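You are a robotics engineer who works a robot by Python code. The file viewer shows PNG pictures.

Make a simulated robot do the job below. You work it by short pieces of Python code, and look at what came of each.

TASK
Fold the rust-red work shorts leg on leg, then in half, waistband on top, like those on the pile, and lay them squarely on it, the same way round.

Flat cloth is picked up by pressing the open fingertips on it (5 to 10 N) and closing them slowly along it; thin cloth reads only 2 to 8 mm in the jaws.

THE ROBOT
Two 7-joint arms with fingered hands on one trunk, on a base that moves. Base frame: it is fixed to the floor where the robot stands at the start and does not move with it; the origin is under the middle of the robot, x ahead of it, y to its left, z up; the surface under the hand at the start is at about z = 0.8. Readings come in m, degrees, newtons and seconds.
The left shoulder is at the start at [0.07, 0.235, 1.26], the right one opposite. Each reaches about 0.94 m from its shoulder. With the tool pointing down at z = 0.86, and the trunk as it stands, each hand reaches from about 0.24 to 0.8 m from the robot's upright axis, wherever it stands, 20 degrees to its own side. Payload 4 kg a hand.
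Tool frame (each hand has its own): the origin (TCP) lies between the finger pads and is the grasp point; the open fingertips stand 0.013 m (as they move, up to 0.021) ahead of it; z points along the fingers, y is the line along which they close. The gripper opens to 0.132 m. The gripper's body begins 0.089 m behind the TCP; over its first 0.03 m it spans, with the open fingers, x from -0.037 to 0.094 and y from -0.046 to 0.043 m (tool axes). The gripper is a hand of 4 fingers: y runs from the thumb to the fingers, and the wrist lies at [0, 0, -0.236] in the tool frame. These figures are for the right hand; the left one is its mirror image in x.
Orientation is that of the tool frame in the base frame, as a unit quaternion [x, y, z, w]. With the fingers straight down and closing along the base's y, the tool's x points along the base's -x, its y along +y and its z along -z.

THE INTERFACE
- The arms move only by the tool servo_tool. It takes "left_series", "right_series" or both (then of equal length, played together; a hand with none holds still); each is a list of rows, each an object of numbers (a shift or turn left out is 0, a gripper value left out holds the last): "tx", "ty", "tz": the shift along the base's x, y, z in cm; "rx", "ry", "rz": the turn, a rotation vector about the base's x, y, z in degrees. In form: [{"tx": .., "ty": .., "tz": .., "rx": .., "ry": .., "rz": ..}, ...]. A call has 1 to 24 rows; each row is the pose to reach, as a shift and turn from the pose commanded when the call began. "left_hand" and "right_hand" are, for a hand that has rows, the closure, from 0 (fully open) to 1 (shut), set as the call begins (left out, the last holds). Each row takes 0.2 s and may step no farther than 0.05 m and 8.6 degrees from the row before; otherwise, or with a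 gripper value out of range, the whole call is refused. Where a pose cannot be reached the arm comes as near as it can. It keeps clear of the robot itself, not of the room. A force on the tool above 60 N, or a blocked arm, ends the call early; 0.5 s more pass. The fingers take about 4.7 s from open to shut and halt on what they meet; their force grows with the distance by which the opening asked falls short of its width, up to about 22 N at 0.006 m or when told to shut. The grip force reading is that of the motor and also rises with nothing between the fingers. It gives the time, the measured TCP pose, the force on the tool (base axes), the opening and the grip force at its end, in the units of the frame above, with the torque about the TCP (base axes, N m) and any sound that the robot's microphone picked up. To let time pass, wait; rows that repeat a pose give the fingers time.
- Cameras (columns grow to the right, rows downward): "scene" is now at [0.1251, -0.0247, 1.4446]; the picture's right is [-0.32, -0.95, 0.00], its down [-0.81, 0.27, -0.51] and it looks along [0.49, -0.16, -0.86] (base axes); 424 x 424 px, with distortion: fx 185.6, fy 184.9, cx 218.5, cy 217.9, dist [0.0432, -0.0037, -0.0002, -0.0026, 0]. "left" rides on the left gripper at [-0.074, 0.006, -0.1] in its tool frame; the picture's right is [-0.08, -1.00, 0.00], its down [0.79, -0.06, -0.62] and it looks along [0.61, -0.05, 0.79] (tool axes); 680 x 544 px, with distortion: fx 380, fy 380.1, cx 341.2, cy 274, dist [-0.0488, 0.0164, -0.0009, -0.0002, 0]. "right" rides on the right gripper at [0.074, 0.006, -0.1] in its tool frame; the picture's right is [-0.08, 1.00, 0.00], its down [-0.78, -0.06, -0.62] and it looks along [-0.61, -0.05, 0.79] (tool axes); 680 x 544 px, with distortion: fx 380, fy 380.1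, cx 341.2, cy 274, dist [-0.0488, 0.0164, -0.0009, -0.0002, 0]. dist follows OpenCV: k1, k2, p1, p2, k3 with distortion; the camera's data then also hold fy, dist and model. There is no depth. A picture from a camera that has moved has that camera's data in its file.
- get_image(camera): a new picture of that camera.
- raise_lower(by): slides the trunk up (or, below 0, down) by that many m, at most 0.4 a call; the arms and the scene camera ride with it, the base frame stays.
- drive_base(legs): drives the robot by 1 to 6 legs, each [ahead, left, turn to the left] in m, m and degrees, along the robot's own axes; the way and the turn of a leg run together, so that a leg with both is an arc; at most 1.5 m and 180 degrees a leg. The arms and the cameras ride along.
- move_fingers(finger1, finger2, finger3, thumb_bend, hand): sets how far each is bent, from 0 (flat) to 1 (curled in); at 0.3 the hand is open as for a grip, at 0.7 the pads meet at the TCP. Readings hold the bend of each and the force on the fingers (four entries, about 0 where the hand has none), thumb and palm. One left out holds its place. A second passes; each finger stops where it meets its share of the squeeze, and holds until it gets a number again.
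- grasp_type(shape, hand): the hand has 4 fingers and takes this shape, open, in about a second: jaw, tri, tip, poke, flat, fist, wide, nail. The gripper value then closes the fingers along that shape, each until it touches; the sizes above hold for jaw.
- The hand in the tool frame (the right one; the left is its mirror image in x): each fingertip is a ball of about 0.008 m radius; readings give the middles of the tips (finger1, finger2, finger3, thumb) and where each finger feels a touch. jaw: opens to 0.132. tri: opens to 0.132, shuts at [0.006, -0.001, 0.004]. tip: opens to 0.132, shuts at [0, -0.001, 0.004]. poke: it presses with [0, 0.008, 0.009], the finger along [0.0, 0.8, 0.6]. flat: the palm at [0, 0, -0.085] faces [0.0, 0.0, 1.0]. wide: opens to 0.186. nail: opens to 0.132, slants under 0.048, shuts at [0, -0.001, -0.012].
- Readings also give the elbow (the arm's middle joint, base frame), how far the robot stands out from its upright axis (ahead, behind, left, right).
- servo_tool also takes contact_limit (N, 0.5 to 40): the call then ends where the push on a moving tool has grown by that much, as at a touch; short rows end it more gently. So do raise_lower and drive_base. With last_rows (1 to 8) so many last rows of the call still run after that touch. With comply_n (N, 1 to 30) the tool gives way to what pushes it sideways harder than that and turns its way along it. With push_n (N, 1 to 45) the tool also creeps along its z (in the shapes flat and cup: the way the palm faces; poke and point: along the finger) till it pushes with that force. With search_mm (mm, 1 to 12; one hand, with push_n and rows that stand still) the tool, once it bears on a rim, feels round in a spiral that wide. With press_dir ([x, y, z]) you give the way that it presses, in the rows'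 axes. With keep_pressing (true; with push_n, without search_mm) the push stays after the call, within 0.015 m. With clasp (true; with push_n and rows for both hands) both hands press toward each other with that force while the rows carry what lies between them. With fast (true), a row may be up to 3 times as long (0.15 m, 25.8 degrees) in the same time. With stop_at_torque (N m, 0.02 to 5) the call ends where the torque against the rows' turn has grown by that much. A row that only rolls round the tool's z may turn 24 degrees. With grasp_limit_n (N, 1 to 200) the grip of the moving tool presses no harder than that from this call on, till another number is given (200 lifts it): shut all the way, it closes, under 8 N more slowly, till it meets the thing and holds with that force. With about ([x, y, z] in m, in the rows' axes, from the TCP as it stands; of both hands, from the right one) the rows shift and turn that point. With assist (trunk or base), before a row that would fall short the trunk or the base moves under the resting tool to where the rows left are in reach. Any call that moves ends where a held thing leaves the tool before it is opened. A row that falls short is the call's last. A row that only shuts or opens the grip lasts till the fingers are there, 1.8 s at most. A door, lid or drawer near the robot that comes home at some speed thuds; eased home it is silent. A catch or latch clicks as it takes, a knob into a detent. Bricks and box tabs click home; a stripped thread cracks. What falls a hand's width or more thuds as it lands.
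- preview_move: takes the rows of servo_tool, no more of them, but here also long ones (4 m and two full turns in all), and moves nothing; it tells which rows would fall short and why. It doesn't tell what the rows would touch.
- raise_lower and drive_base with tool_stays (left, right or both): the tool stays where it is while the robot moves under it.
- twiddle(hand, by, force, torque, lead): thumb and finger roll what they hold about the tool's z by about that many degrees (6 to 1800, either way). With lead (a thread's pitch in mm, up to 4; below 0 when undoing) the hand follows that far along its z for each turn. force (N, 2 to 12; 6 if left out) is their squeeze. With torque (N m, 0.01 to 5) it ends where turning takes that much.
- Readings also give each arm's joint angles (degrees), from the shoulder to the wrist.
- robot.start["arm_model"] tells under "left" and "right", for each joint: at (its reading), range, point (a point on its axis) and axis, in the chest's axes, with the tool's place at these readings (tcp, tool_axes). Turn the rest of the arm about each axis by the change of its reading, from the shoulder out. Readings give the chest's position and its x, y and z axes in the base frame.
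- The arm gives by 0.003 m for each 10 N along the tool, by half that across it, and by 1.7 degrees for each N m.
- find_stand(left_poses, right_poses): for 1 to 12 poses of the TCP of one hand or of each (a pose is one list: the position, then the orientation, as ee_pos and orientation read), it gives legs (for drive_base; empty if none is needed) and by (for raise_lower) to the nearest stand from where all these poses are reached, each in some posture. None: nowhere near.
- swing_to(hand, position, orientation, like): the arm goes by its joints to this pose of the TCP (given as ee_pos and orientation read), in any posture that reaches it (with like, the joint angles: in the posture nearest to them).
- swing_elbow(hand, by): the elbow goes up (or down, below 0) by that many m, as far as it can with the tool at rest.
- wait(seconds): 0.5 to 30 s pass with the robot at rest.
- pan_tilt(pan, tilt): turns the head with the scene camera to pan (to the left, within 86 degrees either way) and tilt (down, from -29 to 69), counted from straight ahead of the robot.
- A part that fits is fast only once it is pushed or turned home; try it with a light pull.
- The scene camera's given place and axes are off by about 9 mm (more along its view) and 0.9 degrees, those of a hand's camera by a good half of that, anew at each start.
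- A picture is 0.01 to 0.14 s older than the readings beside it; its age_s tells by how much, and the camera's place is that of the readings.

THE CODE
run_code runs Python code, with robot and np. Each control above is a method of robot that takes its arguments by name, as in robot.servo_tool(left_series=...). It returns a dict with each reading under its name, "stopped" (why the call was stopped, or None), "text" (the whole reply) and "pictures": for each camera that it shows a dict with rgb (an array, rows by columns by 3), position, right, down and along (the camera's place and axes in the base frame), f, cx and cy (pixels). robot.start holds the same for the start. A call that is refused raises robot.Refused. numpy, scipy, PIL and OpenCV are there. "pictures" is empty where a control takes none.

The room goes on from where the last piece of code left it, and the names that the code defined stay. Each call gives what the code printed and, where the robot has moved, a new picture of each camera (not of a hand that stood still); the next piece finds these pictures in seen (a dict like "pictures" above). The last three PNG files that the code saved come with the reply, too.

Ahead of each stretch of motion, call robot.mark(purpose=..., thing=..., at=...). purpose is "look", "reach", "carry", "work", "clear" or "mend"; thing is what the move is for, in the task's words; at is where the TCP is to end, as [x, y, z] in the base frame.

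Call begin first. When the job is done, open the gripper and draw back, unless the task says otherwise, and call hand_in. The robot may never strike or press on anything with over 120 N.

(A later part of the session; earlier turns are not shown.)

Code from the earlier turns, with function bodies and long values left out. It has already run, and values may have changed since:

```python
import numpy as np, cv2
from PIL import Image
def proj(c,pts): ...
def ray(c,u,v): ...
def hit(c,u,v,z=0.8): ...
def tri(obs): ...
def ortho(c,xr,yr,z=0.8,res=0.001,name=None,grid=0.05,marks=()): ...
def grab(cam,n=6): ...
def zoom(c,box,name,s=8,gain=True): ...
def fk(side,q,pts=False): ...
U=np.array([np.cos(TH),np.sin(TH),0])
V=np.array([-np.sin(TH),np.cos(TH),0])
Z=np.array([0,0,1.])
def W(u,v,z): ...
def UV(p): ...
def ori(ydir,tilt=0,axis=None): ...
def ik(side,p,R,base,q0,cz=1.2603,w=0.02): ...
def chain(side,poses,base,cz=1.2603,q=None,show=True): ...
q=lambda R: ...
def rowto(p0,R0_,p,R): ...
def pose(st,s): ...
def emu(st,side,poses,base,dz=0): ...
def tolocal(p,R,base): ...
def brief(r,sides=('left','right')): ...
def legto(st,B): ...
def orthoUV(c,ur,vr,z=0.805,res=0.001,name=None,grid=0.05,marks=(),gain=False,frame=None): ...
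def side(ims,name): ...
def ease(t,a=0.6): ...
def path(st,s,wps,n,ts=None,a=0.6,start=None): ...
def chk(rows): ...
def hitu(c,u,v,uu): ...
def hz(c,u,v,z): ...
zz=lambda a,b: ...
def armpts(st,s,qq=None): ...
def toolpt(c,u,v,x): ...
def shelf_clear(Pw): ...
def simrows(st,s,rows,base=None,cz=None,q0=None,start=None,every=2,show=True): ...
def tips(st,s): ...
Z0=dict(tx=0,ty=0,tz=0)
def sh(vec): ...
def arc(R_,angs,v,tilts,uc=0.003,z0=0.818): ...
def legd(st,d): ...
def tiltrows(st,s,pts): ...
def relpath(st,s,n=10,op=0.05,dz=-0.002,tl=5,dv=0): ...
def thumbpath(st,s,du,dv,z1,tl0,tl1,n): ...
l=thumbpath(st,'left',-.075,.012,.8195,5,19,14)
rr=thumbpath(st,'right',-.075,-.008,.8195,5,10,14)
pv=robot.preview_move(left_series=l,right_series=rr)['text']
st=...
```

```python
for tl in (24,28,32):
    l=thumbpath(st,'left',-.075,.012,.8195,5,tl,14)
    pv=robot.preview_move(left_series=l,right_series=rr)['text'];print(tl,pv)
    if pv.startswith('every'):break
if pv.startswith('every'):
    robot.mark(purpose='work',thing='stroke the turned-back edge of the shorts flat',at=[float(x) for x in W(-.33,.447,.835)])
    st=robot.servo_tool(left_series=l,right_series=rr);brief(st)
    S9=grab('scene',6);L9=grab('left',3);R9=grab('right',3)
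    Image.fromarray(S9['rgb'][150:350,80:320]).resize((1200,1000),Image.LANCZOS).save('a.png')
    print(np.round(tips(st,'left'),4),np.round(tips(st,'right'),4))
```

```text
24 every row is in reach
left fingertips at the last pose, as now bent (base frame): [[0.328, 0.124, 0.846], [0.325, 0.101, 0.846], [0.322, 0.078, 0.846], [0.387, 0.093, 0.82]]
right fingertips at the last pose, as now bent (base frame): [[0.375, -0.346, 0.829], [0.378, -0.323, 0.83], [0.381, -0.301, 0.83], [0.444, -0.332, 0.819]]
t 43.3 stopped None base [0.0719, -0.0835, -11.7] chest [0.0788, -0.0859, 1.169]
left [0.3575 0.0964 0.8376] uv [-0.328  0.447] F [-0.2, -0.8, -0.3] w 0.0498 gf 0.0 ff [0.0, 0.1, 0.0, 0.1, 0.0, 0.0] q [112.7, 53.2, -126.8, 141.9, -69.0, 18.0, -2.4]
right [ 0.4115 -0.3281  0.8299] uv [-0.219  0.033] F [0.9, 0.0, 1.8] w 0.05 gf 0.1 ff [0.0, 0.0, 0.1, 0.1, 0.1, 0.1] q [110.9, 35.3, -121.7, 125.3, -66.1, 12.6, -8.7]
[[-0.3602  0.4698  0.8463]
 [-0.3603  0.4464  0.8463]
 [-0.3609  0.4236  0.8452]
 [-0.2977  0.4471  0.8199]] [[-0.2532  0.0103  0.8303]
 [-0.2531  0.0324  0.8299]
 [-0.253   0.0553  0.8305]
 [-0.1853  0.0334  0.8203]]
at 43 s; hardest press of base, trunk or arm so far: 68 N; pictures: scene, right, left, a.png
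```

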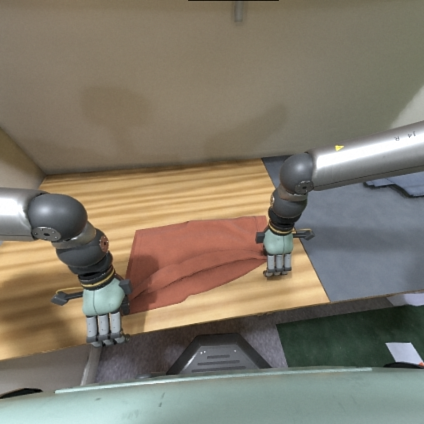

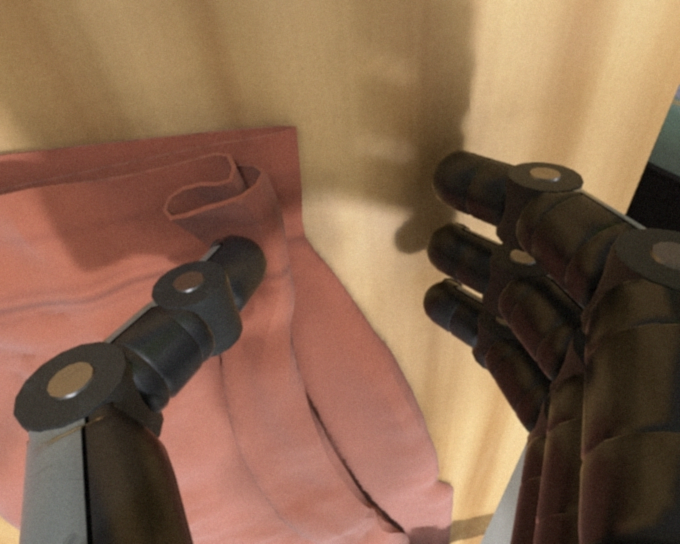

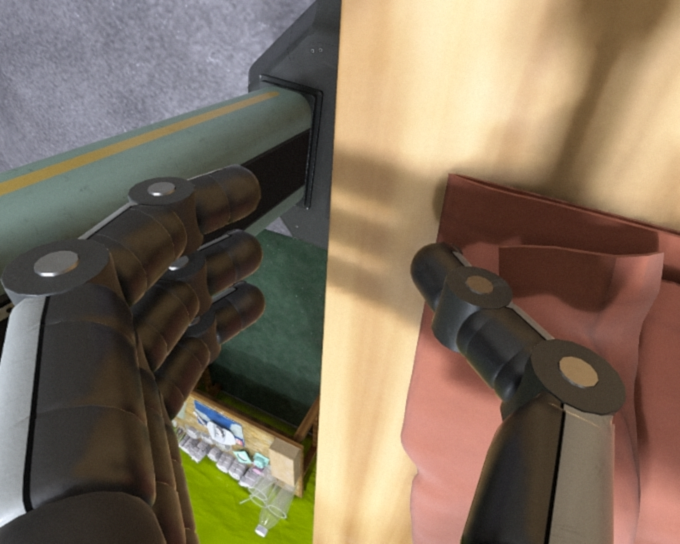

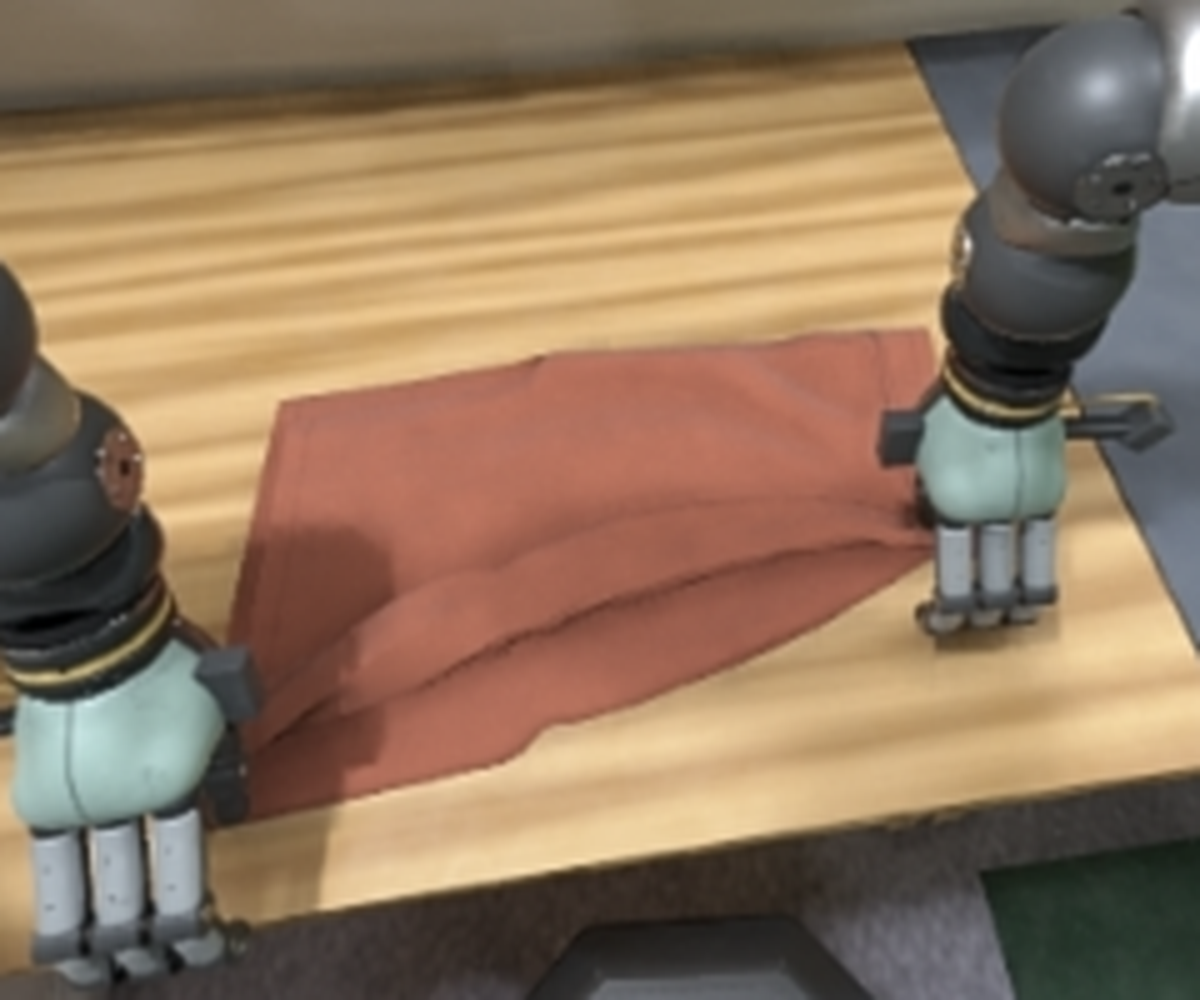

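```python
def show3(name,cams,ur=(-.38,.06),vr=(-.06,.52),res=0.0009,z=0.807,gain=False):
    side([orthoUV(c,ur,vr,z=z,res=res,gain=gain,marks=tips(st,'left')+tips(st,'right')) for c in cams],name)
orthoUV(S9,(-.38,.06),(-.06,.52),z=0.807,res=0.0005,name='a.png',gain=True)
zoom(R9,(120,100,480,544),'b.png',3);zoom(L9,(390,150,680,544),'c.png',3)
for u,v in [(297,127),(275,178),(165,212),(230,154)]:print(hz(R9,u,v,0.81).round(3))
for u,v in [(449,174),(500,247),(662,254),(617,254)]:print(hz(L9,u,v,0.81).round(3))
```

```text
[-0.212 -0.006  0.81 ]
[-0.202  0.009  0.81 ]
[-0.164  0.016  0.81 ]
[-0.19  -0.001  0.81 ]
[-0.305  0.473  0.81 ]
[-0.282  0.452  0.81 ]
[-0.239  0.465  0.81 ]
[-0.25   0.461  0.81 ]
at 43 s; hardest press of base, trunk or arm so far: 68 N; pictures: a.png, b.png, c.png
```

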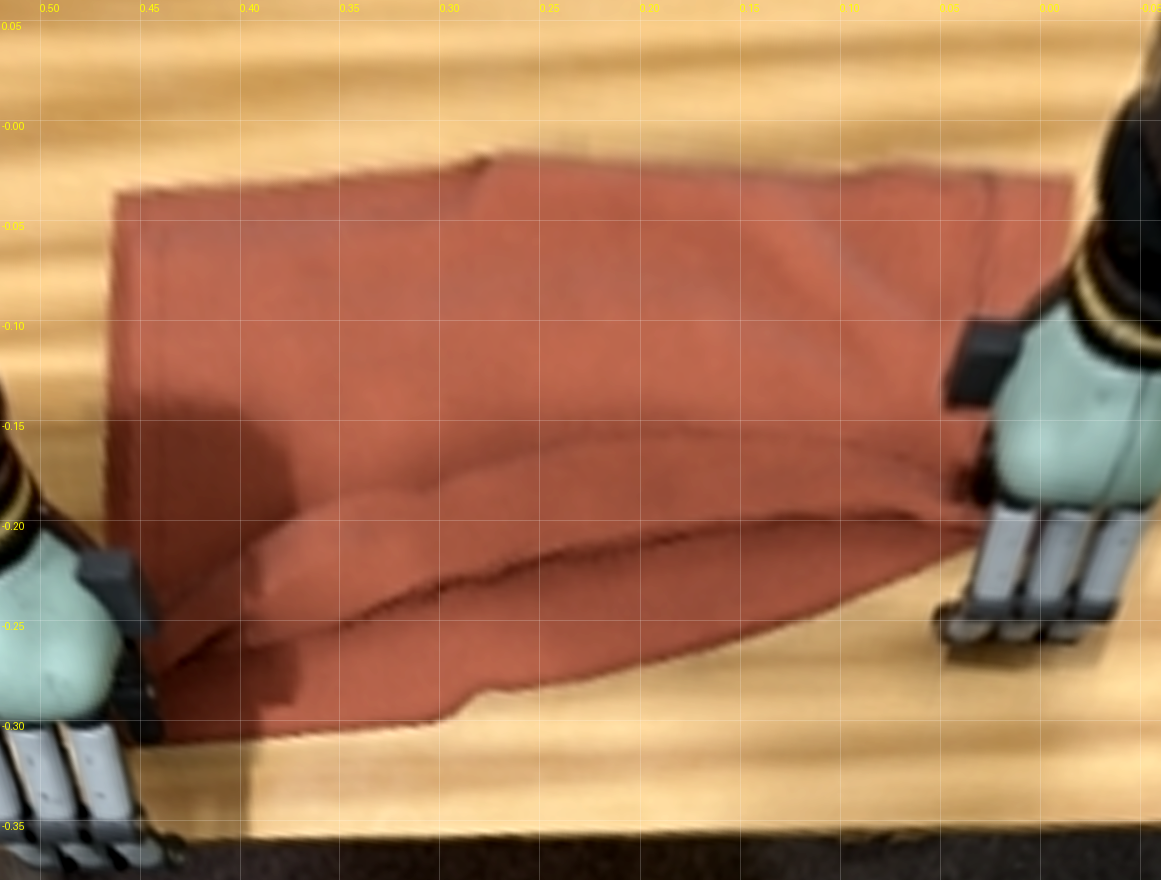

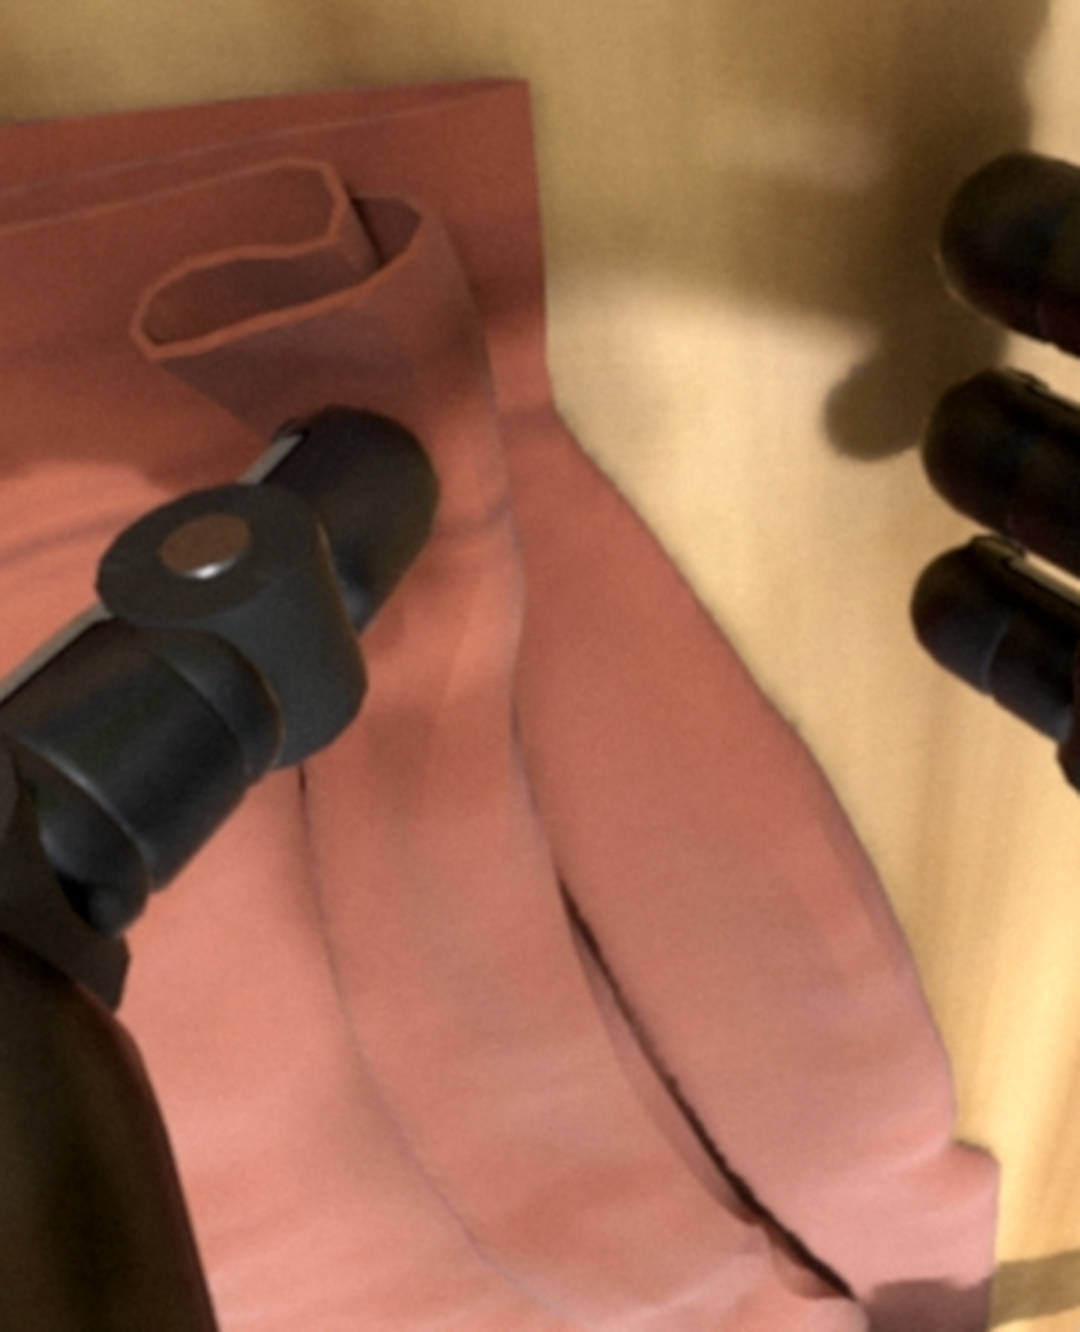

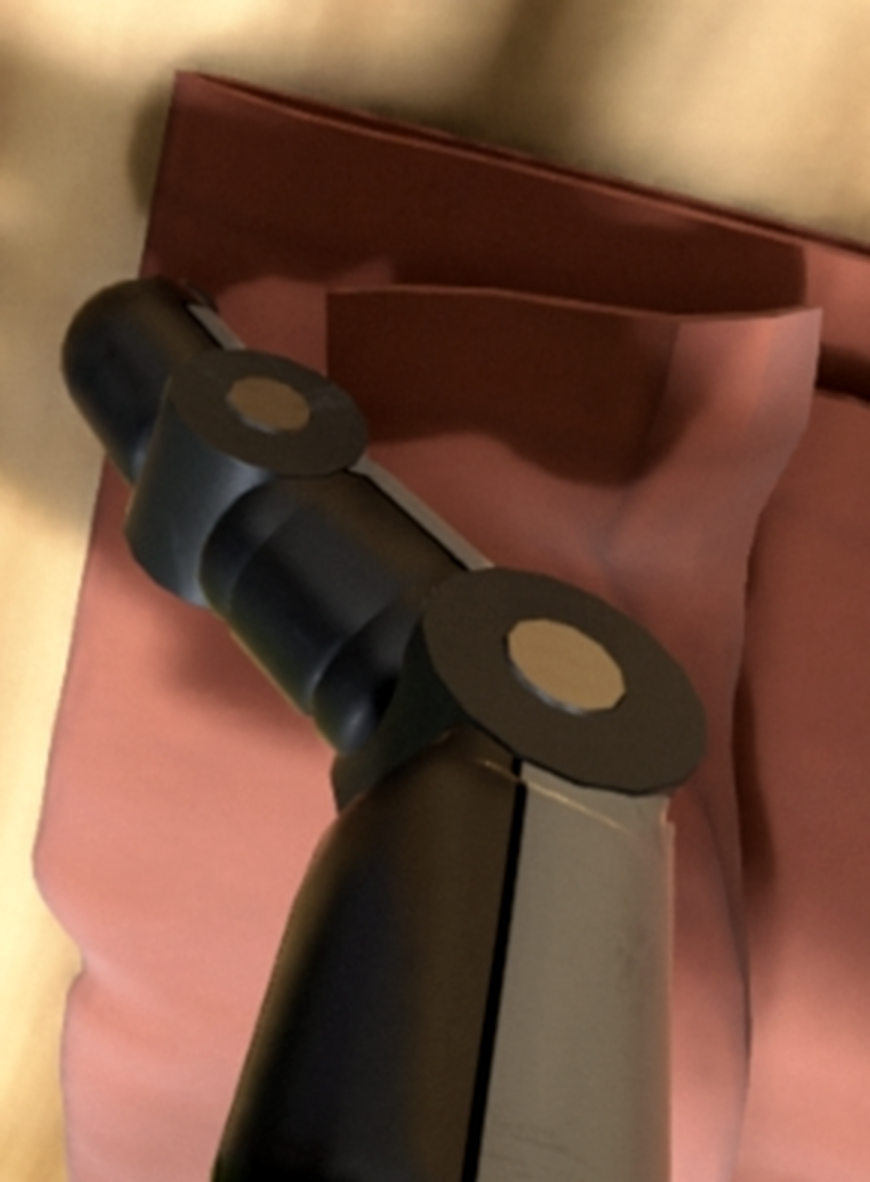

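```python
VF=0.245
RL=ori(-U,18,-V)
def tcp_for_finger(u,v,zc,R,op):   # TCP so that the middle fingertip centre is at (u,v,zc)
    return W(u,v,zc)-R@np.array([0,op/2+0.008,0.005])
pl=tcp_for_finger(-.258,VF,.826,RL,0.02)
pr=W(-.078,VF,.838)
l=path(st,'left',[(W(-.305,.41,.875),ori(-U,-14,-V)),(W(-.255,.28,.868),ori(-U,11,-V)),(pl,RL)],16,ts=[0,.28,.75,1],a=.5)
rr=path(st,'right',[(W(-.212,.04,.868),ori(-U-0.2*V,-7,-V)),(W(-.10,.21,.875),ori(-0.25*U-V)),(pr,ori(-V))],16,ts=[0,.2,.76,1],a=.4)
print(chk(l),chk(rr))
ql=simrows(st,'left',l,every=5);qr=simrows(st,'right',rr,every=5)
print(robot.preview_move(left_series=l,right_series=rr)['text'])
pL,RLc=pose(st,'left');pRr,RRc=pose(st,'right')
l2=[rowto(pL,RLc,pl+Z*0.03,RL),rowto(pL,RLc,tcp_for_finger(-.15,VF,.84,RL,.02),RL),rowto(pL,RLc,tcp_for_finger(-.15,VF,.82,RL,.02),RL),rowto(pL,RLc,tcp_for_finger(-.29,VF,.82,RL,.02),RL)]
r2=[rowto(pRr,RRc,W(-.048,VF,.825),ori(-V))]*4
print(robot.preview_move(left_series=l2,right_series=r2)['text'])
```

```text
(np.float64(2.76), np.float64(4.26)) (np.float64(3.6), np.float64(8.88))
left 0 [-0.325  0.444  0.844] [ 112.   53. -124.  142.  -70.   18.   -1.] e 0.000 elb [-0.26  0.71  1.24] w5 [-0.23  0.44  1.14] clear 0.256
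left 5 [-0.299  0.397  0.875] [ 98.  48. -96. 144. -84.  16.  11.] e 0.006 elb [-0.23  0.68  1.2 ] w5 [-0.24  0.4   1.18] clear 0.249
left 10 [-0.256  0.283  0.868] [ 121.   12. -115.  144.  -62.   -3.   40.] e 0.000 elb [-0.19  0.48  1.33] w5 [-0.31  0.28  1.18] clear 0.156
left 15 [-0.242  0.245  0.836] [ 117.   -2. -118.  139.  -64.  -13.   49.] e 0.000 elb [-0.19  0.4   1.32] w5 [-0.33  0.23  1.14] clear 0.158
right 0 [-0.219  0.033  0.84 ] [ 113.   35. -122.  126.  -66.   14.  -11.] e 0.000 elb [-0.26 -0.21  1.27] w5 [-0.19  0.04  1.15] clear 0.245
right 5 [-0.192  0.068  0.871] [ 117.   29. -121.  124.  -64.   16.  -32.] e 0.000 elb [-0.25 -0.17  1.3 ] w5 [-0.19  0.07  1.18] clear 0.224
right 10 [-0.105  0.202  0.875] [ 115.    6. -118.  100.  -61.   20.  -73.] e 0.000 elb [-0.21 -0.04  1.3 ] w5 [-0.13  0.2   1.19] clear 0.183
right 15 [-0.078  0.245  0.838] [ 108.   -2. -118.   87.  -62.   19.  -95.] e 0.000 elb [-0.2   0.01  1.26] w5 [-0.1   0.25  1.15] clear 0.189
left hand would fall short: row 3, 4, 5, 6, 7, 8, 9, 10, 11, 12, 13, 14, 15, 16 (row 3: joint 4 at its end (1 is at the shoulder); short by 0.008 m and 1.0 degrees; another posture of the arm reaches the last pose; with assist the robot looks for a place from which the rows are in reach)
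left fingertips at the last pose, as now bent (base frame): [[0.389, -0.088, 0.821], [0.386, -0.111, 0.821], [0.384, -0.134, 0.82], [0.45, -0.119, 0.843]]
right fingertips at the last pose, as now bent (base frame): [[0.597, -0.172, 0.832], [0.574, -0.169, 0.833], [0.551, -0.166, 0.833], [0.583, -0.101, 0.833]]
left hand would fall short: row 1 (row 1: joint 4 at its end (1 is at the shoulder); short by 0.185 m and 35.0 degrees; another posture of the arm reaches the last pose; with assist the robot looks for a place from which the rows are in reach)
left fingertips at the last pose, as now bent (base frame): [[0.358, -0.084, 0.815], [0.355, -0.107, 0.815], [0.352, -0.129, 0.814], [0.418, -0.115, 0.837]]
right fingertips at the last pose, as now bent (base frame): [[0.627, -0.176, 0.819], [0.604, -0.173, 0.82], [0.581, -0.17, 0.82], [0.613, -0.105, 0.82]]
at 43 s; hardest press of base, trunk or arm so far: 68 N; pictures: scene
```

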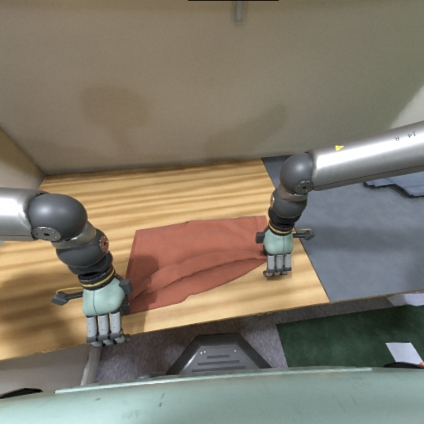

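```python
l=path(st,'left',[(W(-.305,.42,.872),ori(-U,-20,-V)),(W(-.25,.29,.868),ori(-U,2,-V)),(pl,RL)],18,ts=[0,.22,.7,1],a=.4)
rr=path(st,'right',[(W(-.212,.04,.868),ori(-U-0.25*V,-7,-V)),(W(-.10,.21,.875),ori(-0.3*U-V)),(pr,ori(-V))],18,ts=[0,.2,.76,1],a=.4)
print(chk(l),chk(rr))
ql=simrows(st,'left',l,every=2)
print(robot.preview_move(left_series=l,right_series=rr)['text'])
l2=l[2::3]+[rowto(pL,RLc,tcp_for_finger(-.15,VF,.84,RL,.02),RL),rowto(pL,RLc,tcp_for_finger(-.15,VF,.82,RL,.02),RL),rowto(pL,RLc,tcp_for_finger(-.28,VF,.82,RL,.02),RL)]
r2=rr[2::3]+[rowto(pRr,RRc,W(-.048,VF,.825),ori(-V))]*3
print(robot.preview_move(left_series=l2,right_series=r2)['text'])
```

```text
(np.float64(2.35), np.float64(3.3)) (np.float64(3.21), np.float64(7.25))
left 0 [-0.324  0.444  0.845] [ 112.   53. -124.  142.  -70.   19.   -2.] e 0.000 elb [-0.26  0.71  1.24] w5 [-0.23  0.44  1.14] clear 0.255
left 2 [-0.315  0.434  0.863] [ 116.   51. -123.  142.  -70.   22.    1.] e 0.000 elb [-0.26  0.7   1.26] w5 [-0.23  0.43  1.16] clear 0.246
left 4 [-0.303  0.417  0.872] [ 117.   48. -122.  142.  -68.   22.    4.] e 0.000 elb [-0.25  0.68  1.27] w5 [-0.23  0.42  1.17] clear 0.232
left 6 [-0.287  0.386  0.872] [ 117.   42. -119.  142.  -66.   17.   11.] e 0.000 elb [-0.23  0.65  1.28] w5 [-0.24  0.39  1.18] clear 0.210
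left 8 [-0.268  0.344  0.871] [ 117.   33. -117.  141.  -63.   12.   18.] e 0.000 elb [-0.21  0.6   1.3 ] w5 [-0.24  0.35  1.18] clear 0.183
left 10 [-0.254  0.305  0.869] [ 117.   24. -116.  139.  -62.    7.   26.] e 0.000 elb [-0.19  0.55  1.31] w5 [-0.26  0.31  1.18] clear 0.164
left 12 [-0.248  0.279  0.865] [ 118.   16. -116.  139.  -61.    1.   33.] e 0.000 elb [-0.19  0.5   1.32] w5 [-0.28  0.28  1.18] clear 0.156
left 14 [-0.245  0.261  0.854] [ 119.    8. -117.  139.  -62.   -5.   40.] e 0.000 elb [-0.18  0.46  1.32] w5 [-0.3   0.26  1.16] clear 0.153
left 16 [-0.243  0.249  0.842] [ 118.    1. -118.  139.  -63.  -11.   46.] e 0.000 elb [-0.19  0.42  1.32] w5 [-0.32  0.24  1.15] clear 0.156
left 17 [-0.242  0.245  0.836] [ 117.   -2. -118.  139.  -64.  -13.   49.] e 0.000 elb [-0.19  0.4   1.32] w5 [-0.33  0.23  1.14] clear 0.158
every row is in reach
left fingertips at the last pose, as now bent (base frame): [[0.389, -0.088, 0.821], [0.386, -0.111, 0.821], [0.384, -0.134, 0.82], [0.45, -0.119, 0.843]]
right fingertips at the last pose, as now bent (base frame): [[0.597, -0.172, 0.832], [0.574, -0.169, 0.833], [0.551, -0.166, 0.833], [0.583, -0.101, 0.833]]
every row is in reach
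left fingertips at the last pose, as now bent (base frame): [[0.367, -0.085, 0.815], [0.364, -0.108, 0.815], [0.362, -0.131, 0.814], [0.428, -0.116, 0.837]]
right fingertips at the last pose, as now bent (base frame): [[0.627, -0.176, 0.819], [0.604, -0.173, 0.82], [0.581, -0.17, 0.82], [0.613, -0.105, 0.82]]
at 43 s; hardest press of base, trunk or arm so far: 68 N; pictures: scene
```

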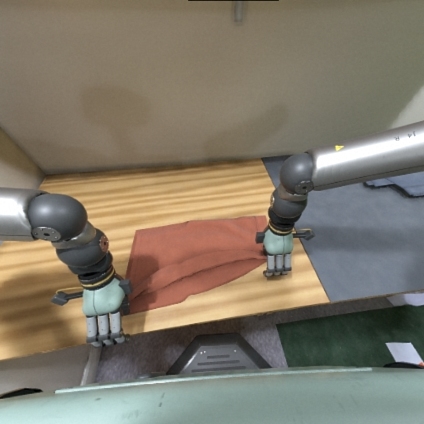

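```python
robot.mark(purpose='mend',thing='top leg of the shorts, slid too far with its edge turned back',at=[float(x) for x in pl])
st=robot.servo_tool(left_series=l,right_series=rr,left_hand=0.85,right_hand=0.3);brief(st)
S10=grab('scene',6);L10=grab('left',3);R10=grab('right',3)
show3('a.png',[S10,L10,R10],z=0.809)
Image.fromarray(S10['rgb'][150:350,80:320]).resize((1200,1000),Image.LANCZOS).save('b.png')
print(np.round(tips(st,'left'),4),np.round(tips(st,'right'),4))
```

```text
t 47.5 stopped None base [0.0719, -0.0834, -11.7] chest [0.0795, -0.086, 1.17]
left [ 0.416  -0.1154  0.8368] uv [-0.242  0.245] F [0.2, 0.0, -0.6] w 0.0202 gf 0.1 ff [0.0, 0.1, 0.1, 0.0, 0.0, 0.1] q [111.5, 0.8, -113.8, 139.0, -72.2, -14.3, 49.2]
right [ 0.579  -0.1361  0.8376] uv [-0.078  0.245] F [-0.5, -0.1, 0.0] w 0.0923 gf 0.1 ff [0.1, 0.0, 0.0, 0.0, 0.0, 0.0] q [112.3, -4.5, -123.7, 89.0, -55.2, 22.9, -90.1]
[[-0.2575  0.2676  0.8267]
 [-0.2582  0.2444  0.8261]
 [-0.2579  0.2219  0.8271]
 [-0.2222  0.2447  0.8404]] [[-0.0562  0.1915  0.8318]
 [-0.0788  0.1913  0.8318]
 [-0.1017  0.1913  0.8331]
 [-0.0785  0.3014  0.8337]]
at 48 s; hardest press of base, trunk or arm so far: 68 N; pictures: scene, right, left, a.png, b.png
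```

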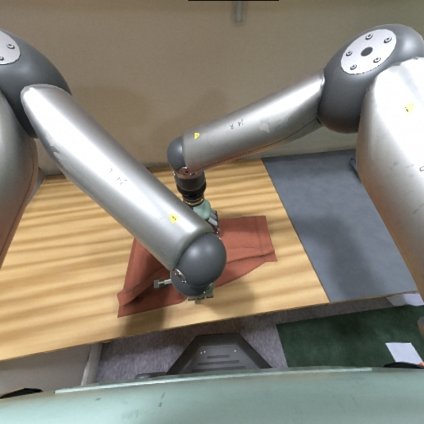

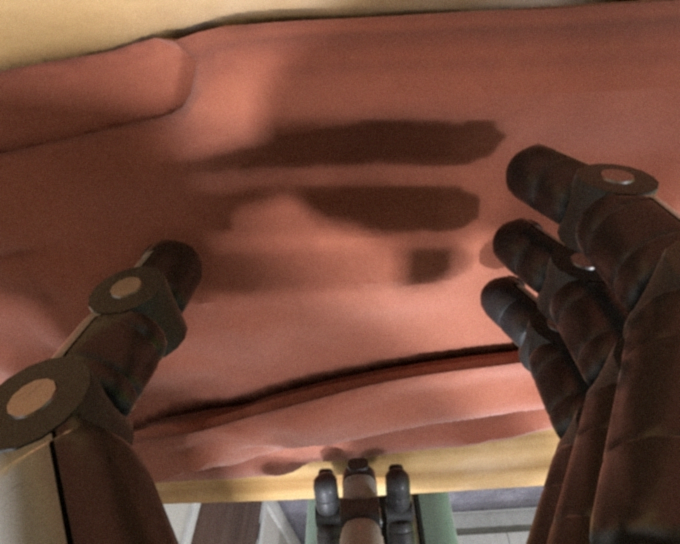

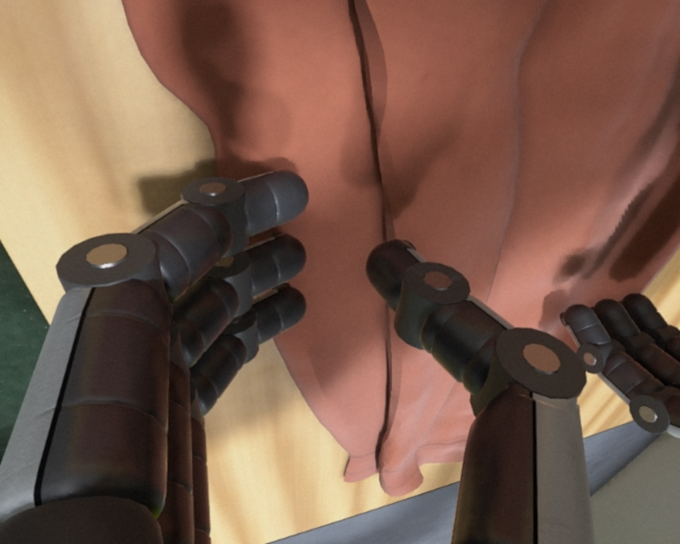

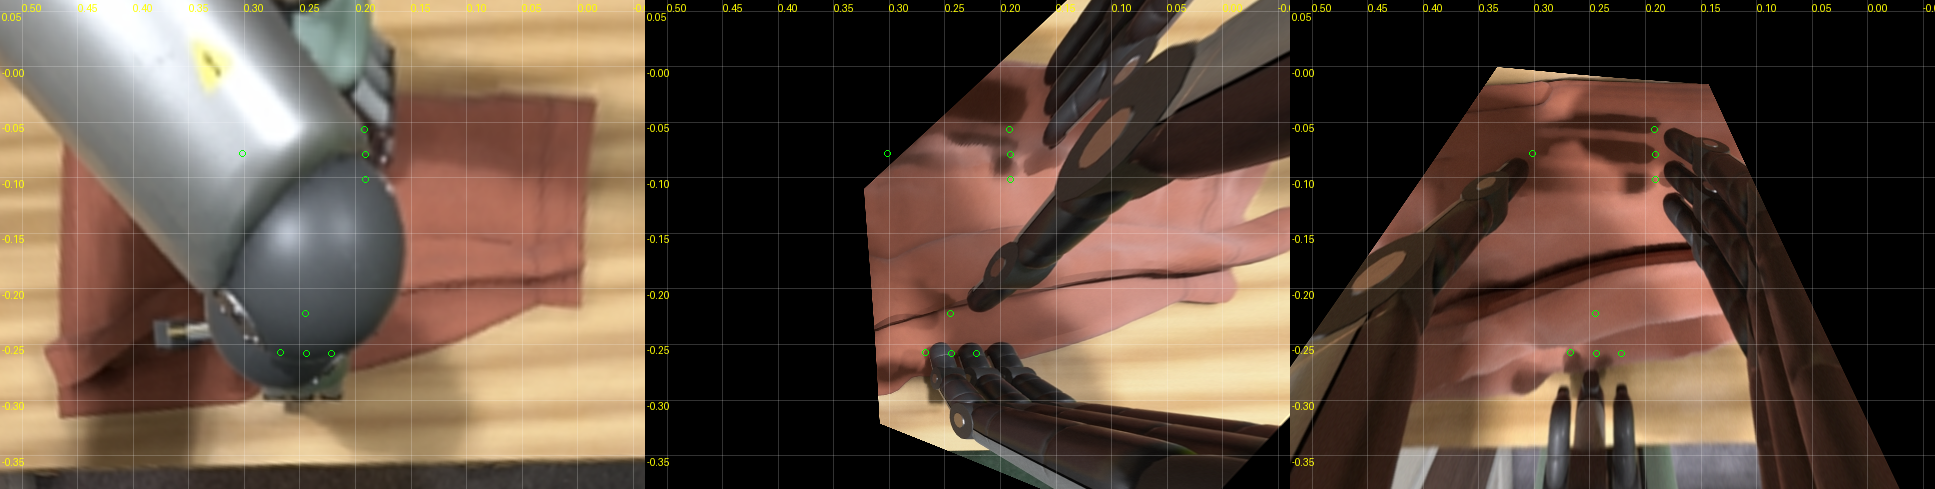

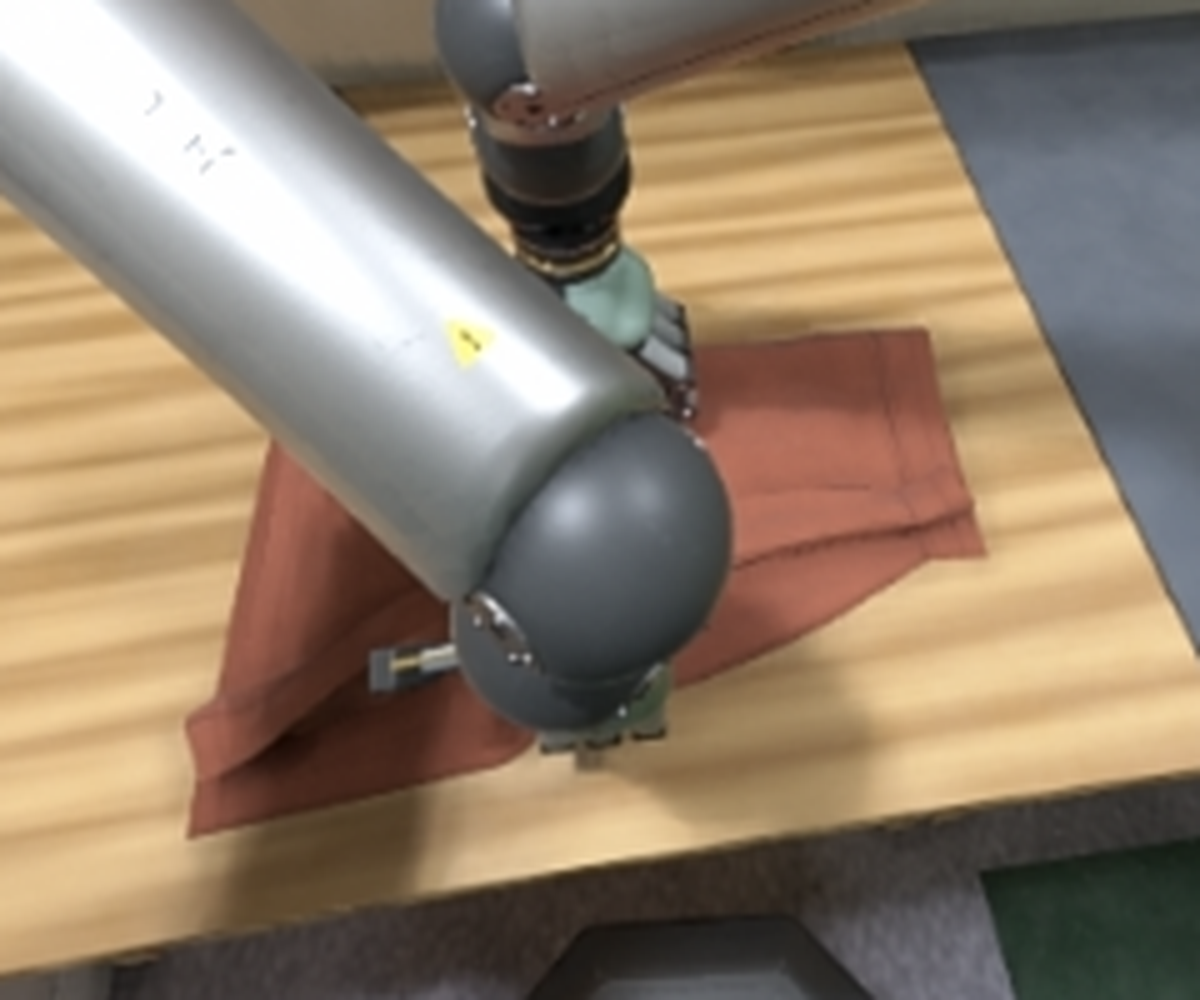

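```python
def lin(d,n,a=.3):return [sh(np.asarray(d)*ease((k+1)/n,a)) for k in range(n)]
l=lin(U*0.002-Z*0.0115,4);rr=lin(-Z*0.013,4)
st=robot.servo_tool(left_series=l,right_series=rr,contact_limit=4);brief(st)
st=robot.servo_tool(left_series=[Z0]*4,push_n=7,press_dir=[0,0,-1],keep_pressing=True);brief(st)
print(np.round(tips(st,'left'),4),np.round(tips(st,'right'),4))
st=robot.servo_tool(right_series=[Z0]*2+lin(U*0.024,6),push_n=2);brief(st)
S11=grab('scene',6);L11=grab('left',3);R11=grab('right',3)
show3('a.png',[S11,L11,R11],z=0.809)
print(np.round(tips(st,'left'),4),np.round(tips(st,'right'),4))
```

```text
t 48.9 stopped None base [0.0719, -0.0835, -11.7] chest [0.0797, -0.0862, 1.1702]
left [ 0.4184 -0.1156  0.8251] uv [-0.24   0.245] F [0.2, -0.2, -0.4] w 0.0202 gf 0.1 ff [0.1, 0.1, 0.0, 0.1, 0.0, 0.1] q [110.5, 0.2, -115.9, 137.8, -71.1, -16.2, 48.4]
right [ 0.5787 -0.1361  0.824 ] uv [-0.078  0.245] F [-0.3, -0.1, -0.3] w 0.0923 gf 0.0 ff [0.0, 0.1, 0.0, 0.1, 0.0, 0.0] q [110.8, -4.9, -124.4, 88.4, -54.6, 21.8, -90.1]
t 50.1 stopped None base [0.0718, -0.0834, -11.7] chest [0.0791, -0.0862, 1.1702]
left [ 0.4176 -0.1154  0.8203] uv [-0.241  0.245] F [-0.3, 0.1, 5.7] w 0.0204 gf 0.1 ff [0.1, 0.0, 0.1, 0.0, 0.0, 0.1] q [109.6, 0.0, -116.6, 137.5, -70.9, -17.0, 48.2]
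right [ 0.5785 -0.1362  0.8242] uv [-0.079  0.245] F [-0.3, -0.3, -0.3] w 0.0923 gf 0.1 ff [0.0, 0.0, 0.1, 0.0, 0.1, 0.0] q [110.8, -4.9, -124.5, 88.4, -54.6, 21.8, -90.2]
[[-0.2556  0.2676  0.8101]
 [-0.2561  0.245   0.8107]
 [-0.2552  0.2219  0.8117]
 [-0.2206  0.245   0.8238]] [[-0.0567  0.1914  0.8184]
 [-0.0793  0.1911  0.8184]
 [-0.1022  0.1911  0.8197]
 [-0.079   0.3012  0.8203]]
t 52.2 stopped None base [0.0718, -0.0835, -11.7] chest [0.0785, -0.0861, 1.1705]
left [ 0.4185 -0.1155  0.8211] uv [-0.24   0.245] F [1.4, 0.3, 8.0] w 0.0203 gf 0.1 ff [0.0, 0.0, 0.0, 0.0, 0.0, 0.0] q [109.7, 0.2, -116.5, 137.5, -71.0, -17.0, 48.0]
right [ 0.6023 -0.1393  0.8189] uv [-0.055  0.245] F [-1.6, 0.2, 1.5] w 0.0921 gf 0.1 ff [0.1, 0.0, 0.0, 0.0, 0.1, 0.0] q [109.5, -6.7, -126.4, 82.2, -54.2, 24.3, -93.6]
[[-0.2554  0.2676  0.8099]
 [-0.2559  0.2446  0.8104]
 [-0.2557  0.2216  0.8115]
 [-0.2197  0.245   0.8246]] [[-0.0328  0.1905  0.8145]
 [-0.0546  0.191   0.8146]
 [-0.0783  0.1912  0.8144]
 [-0.0549  0.3012  0.815 ]]
at 52 s; hardest press of base, trunk or arm so far: 68 N; pictures: scene, right, left, a.png
```

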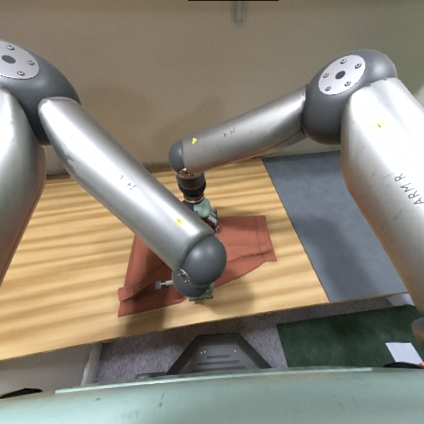

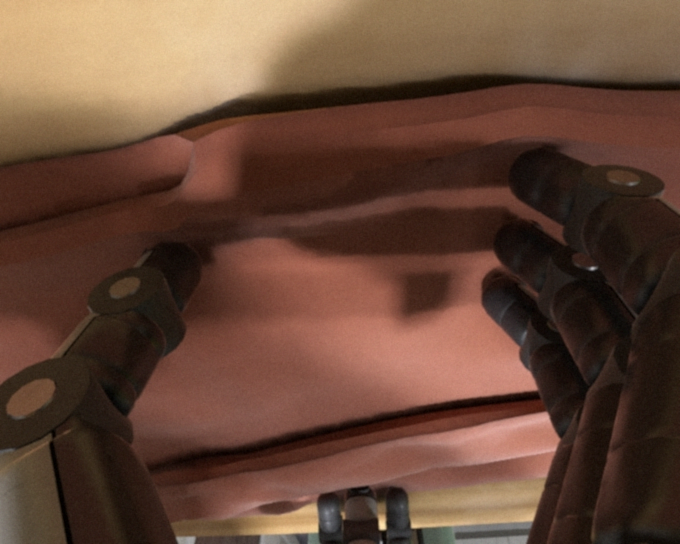

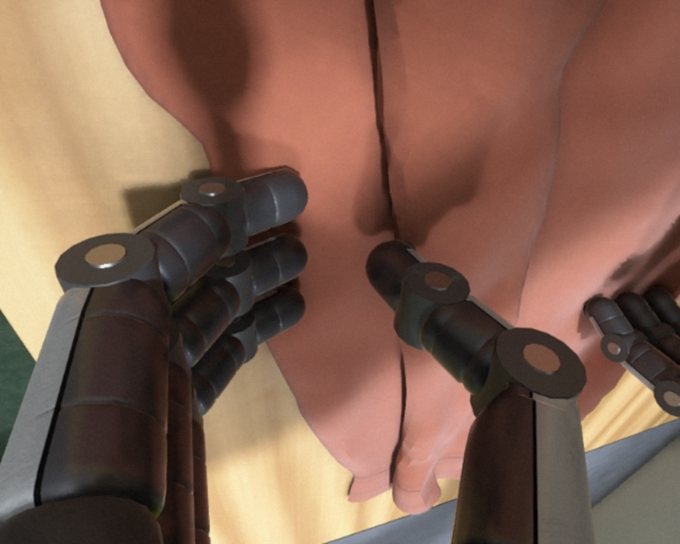

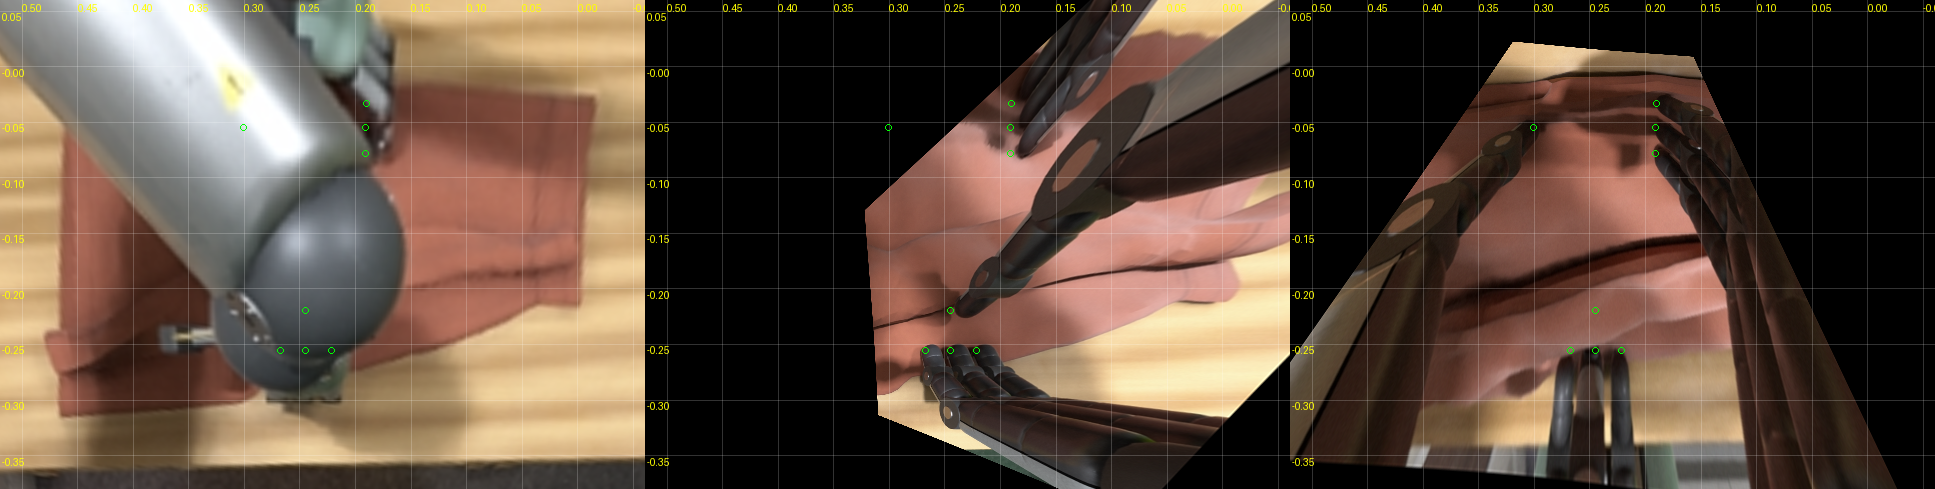

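```python
st=robot.servo_tool(right_series=lin(U*0.012,4),push_n=2.5);brief(st,('right',))
st=robot.servo_tool(right_series=[Z0]*3,push_n=10,keep_pressing=True);brief(st)
L12=grab('left',3);R12=grab('right',3);S12=grab('scene',4)
show3('a.png',[S12,L12,R12],z=0.812)
zoom(R12,(100,330,580,544),'b.png',3)
```

```text
t 53.5 stopped None base [0.0718, -0.0835, -11.7] chest [0.0785, -0.0861, 1.1705]
right [ 0.6137 -0.1412  0.8184] uv [-0.043  0.245] F [-2.1, 0.1, 2.0] w 0.0921 gf 0.0 ff [0.0, 0.0, 0.0, 0.1, 0.1, 0.0] q [109.0, -7.5, -127.2, 79.3, -54.1, 25.7, -95.2]
t 54.8 stopped None base [0.0718, -0.0835, -11.7] chest [0.0779, -0.0861, 1.1705]
left [ 0.418  -0.1156  0.8209] uv [-0.24   0.245] F [0.9, 0.6, 8.4] w 0.0196 gf 0.0 ff [0.1, 0.0, 0.1, 0.1, 0.0, 0.0] q [109.7, 0.2, -116.5, 137.4, -71.0, -17.0, 48.0]
right [ 0.614  -0.1408  0.8172] uv [-0.043  0.245] F [-3.3, -0.2, 8.2] w 0.0924 gf 0.0 ff [0.0, 0.0, 0.0, 0.0, 0.0, 0.1] q [108.8, -7.8, -127.4, 78.8, -54.1, 25.8, -95.4]
at 55 s; hardest press of base, trunk or arm so far: 68 N; pictures: scene, right, a.png, b.png
```

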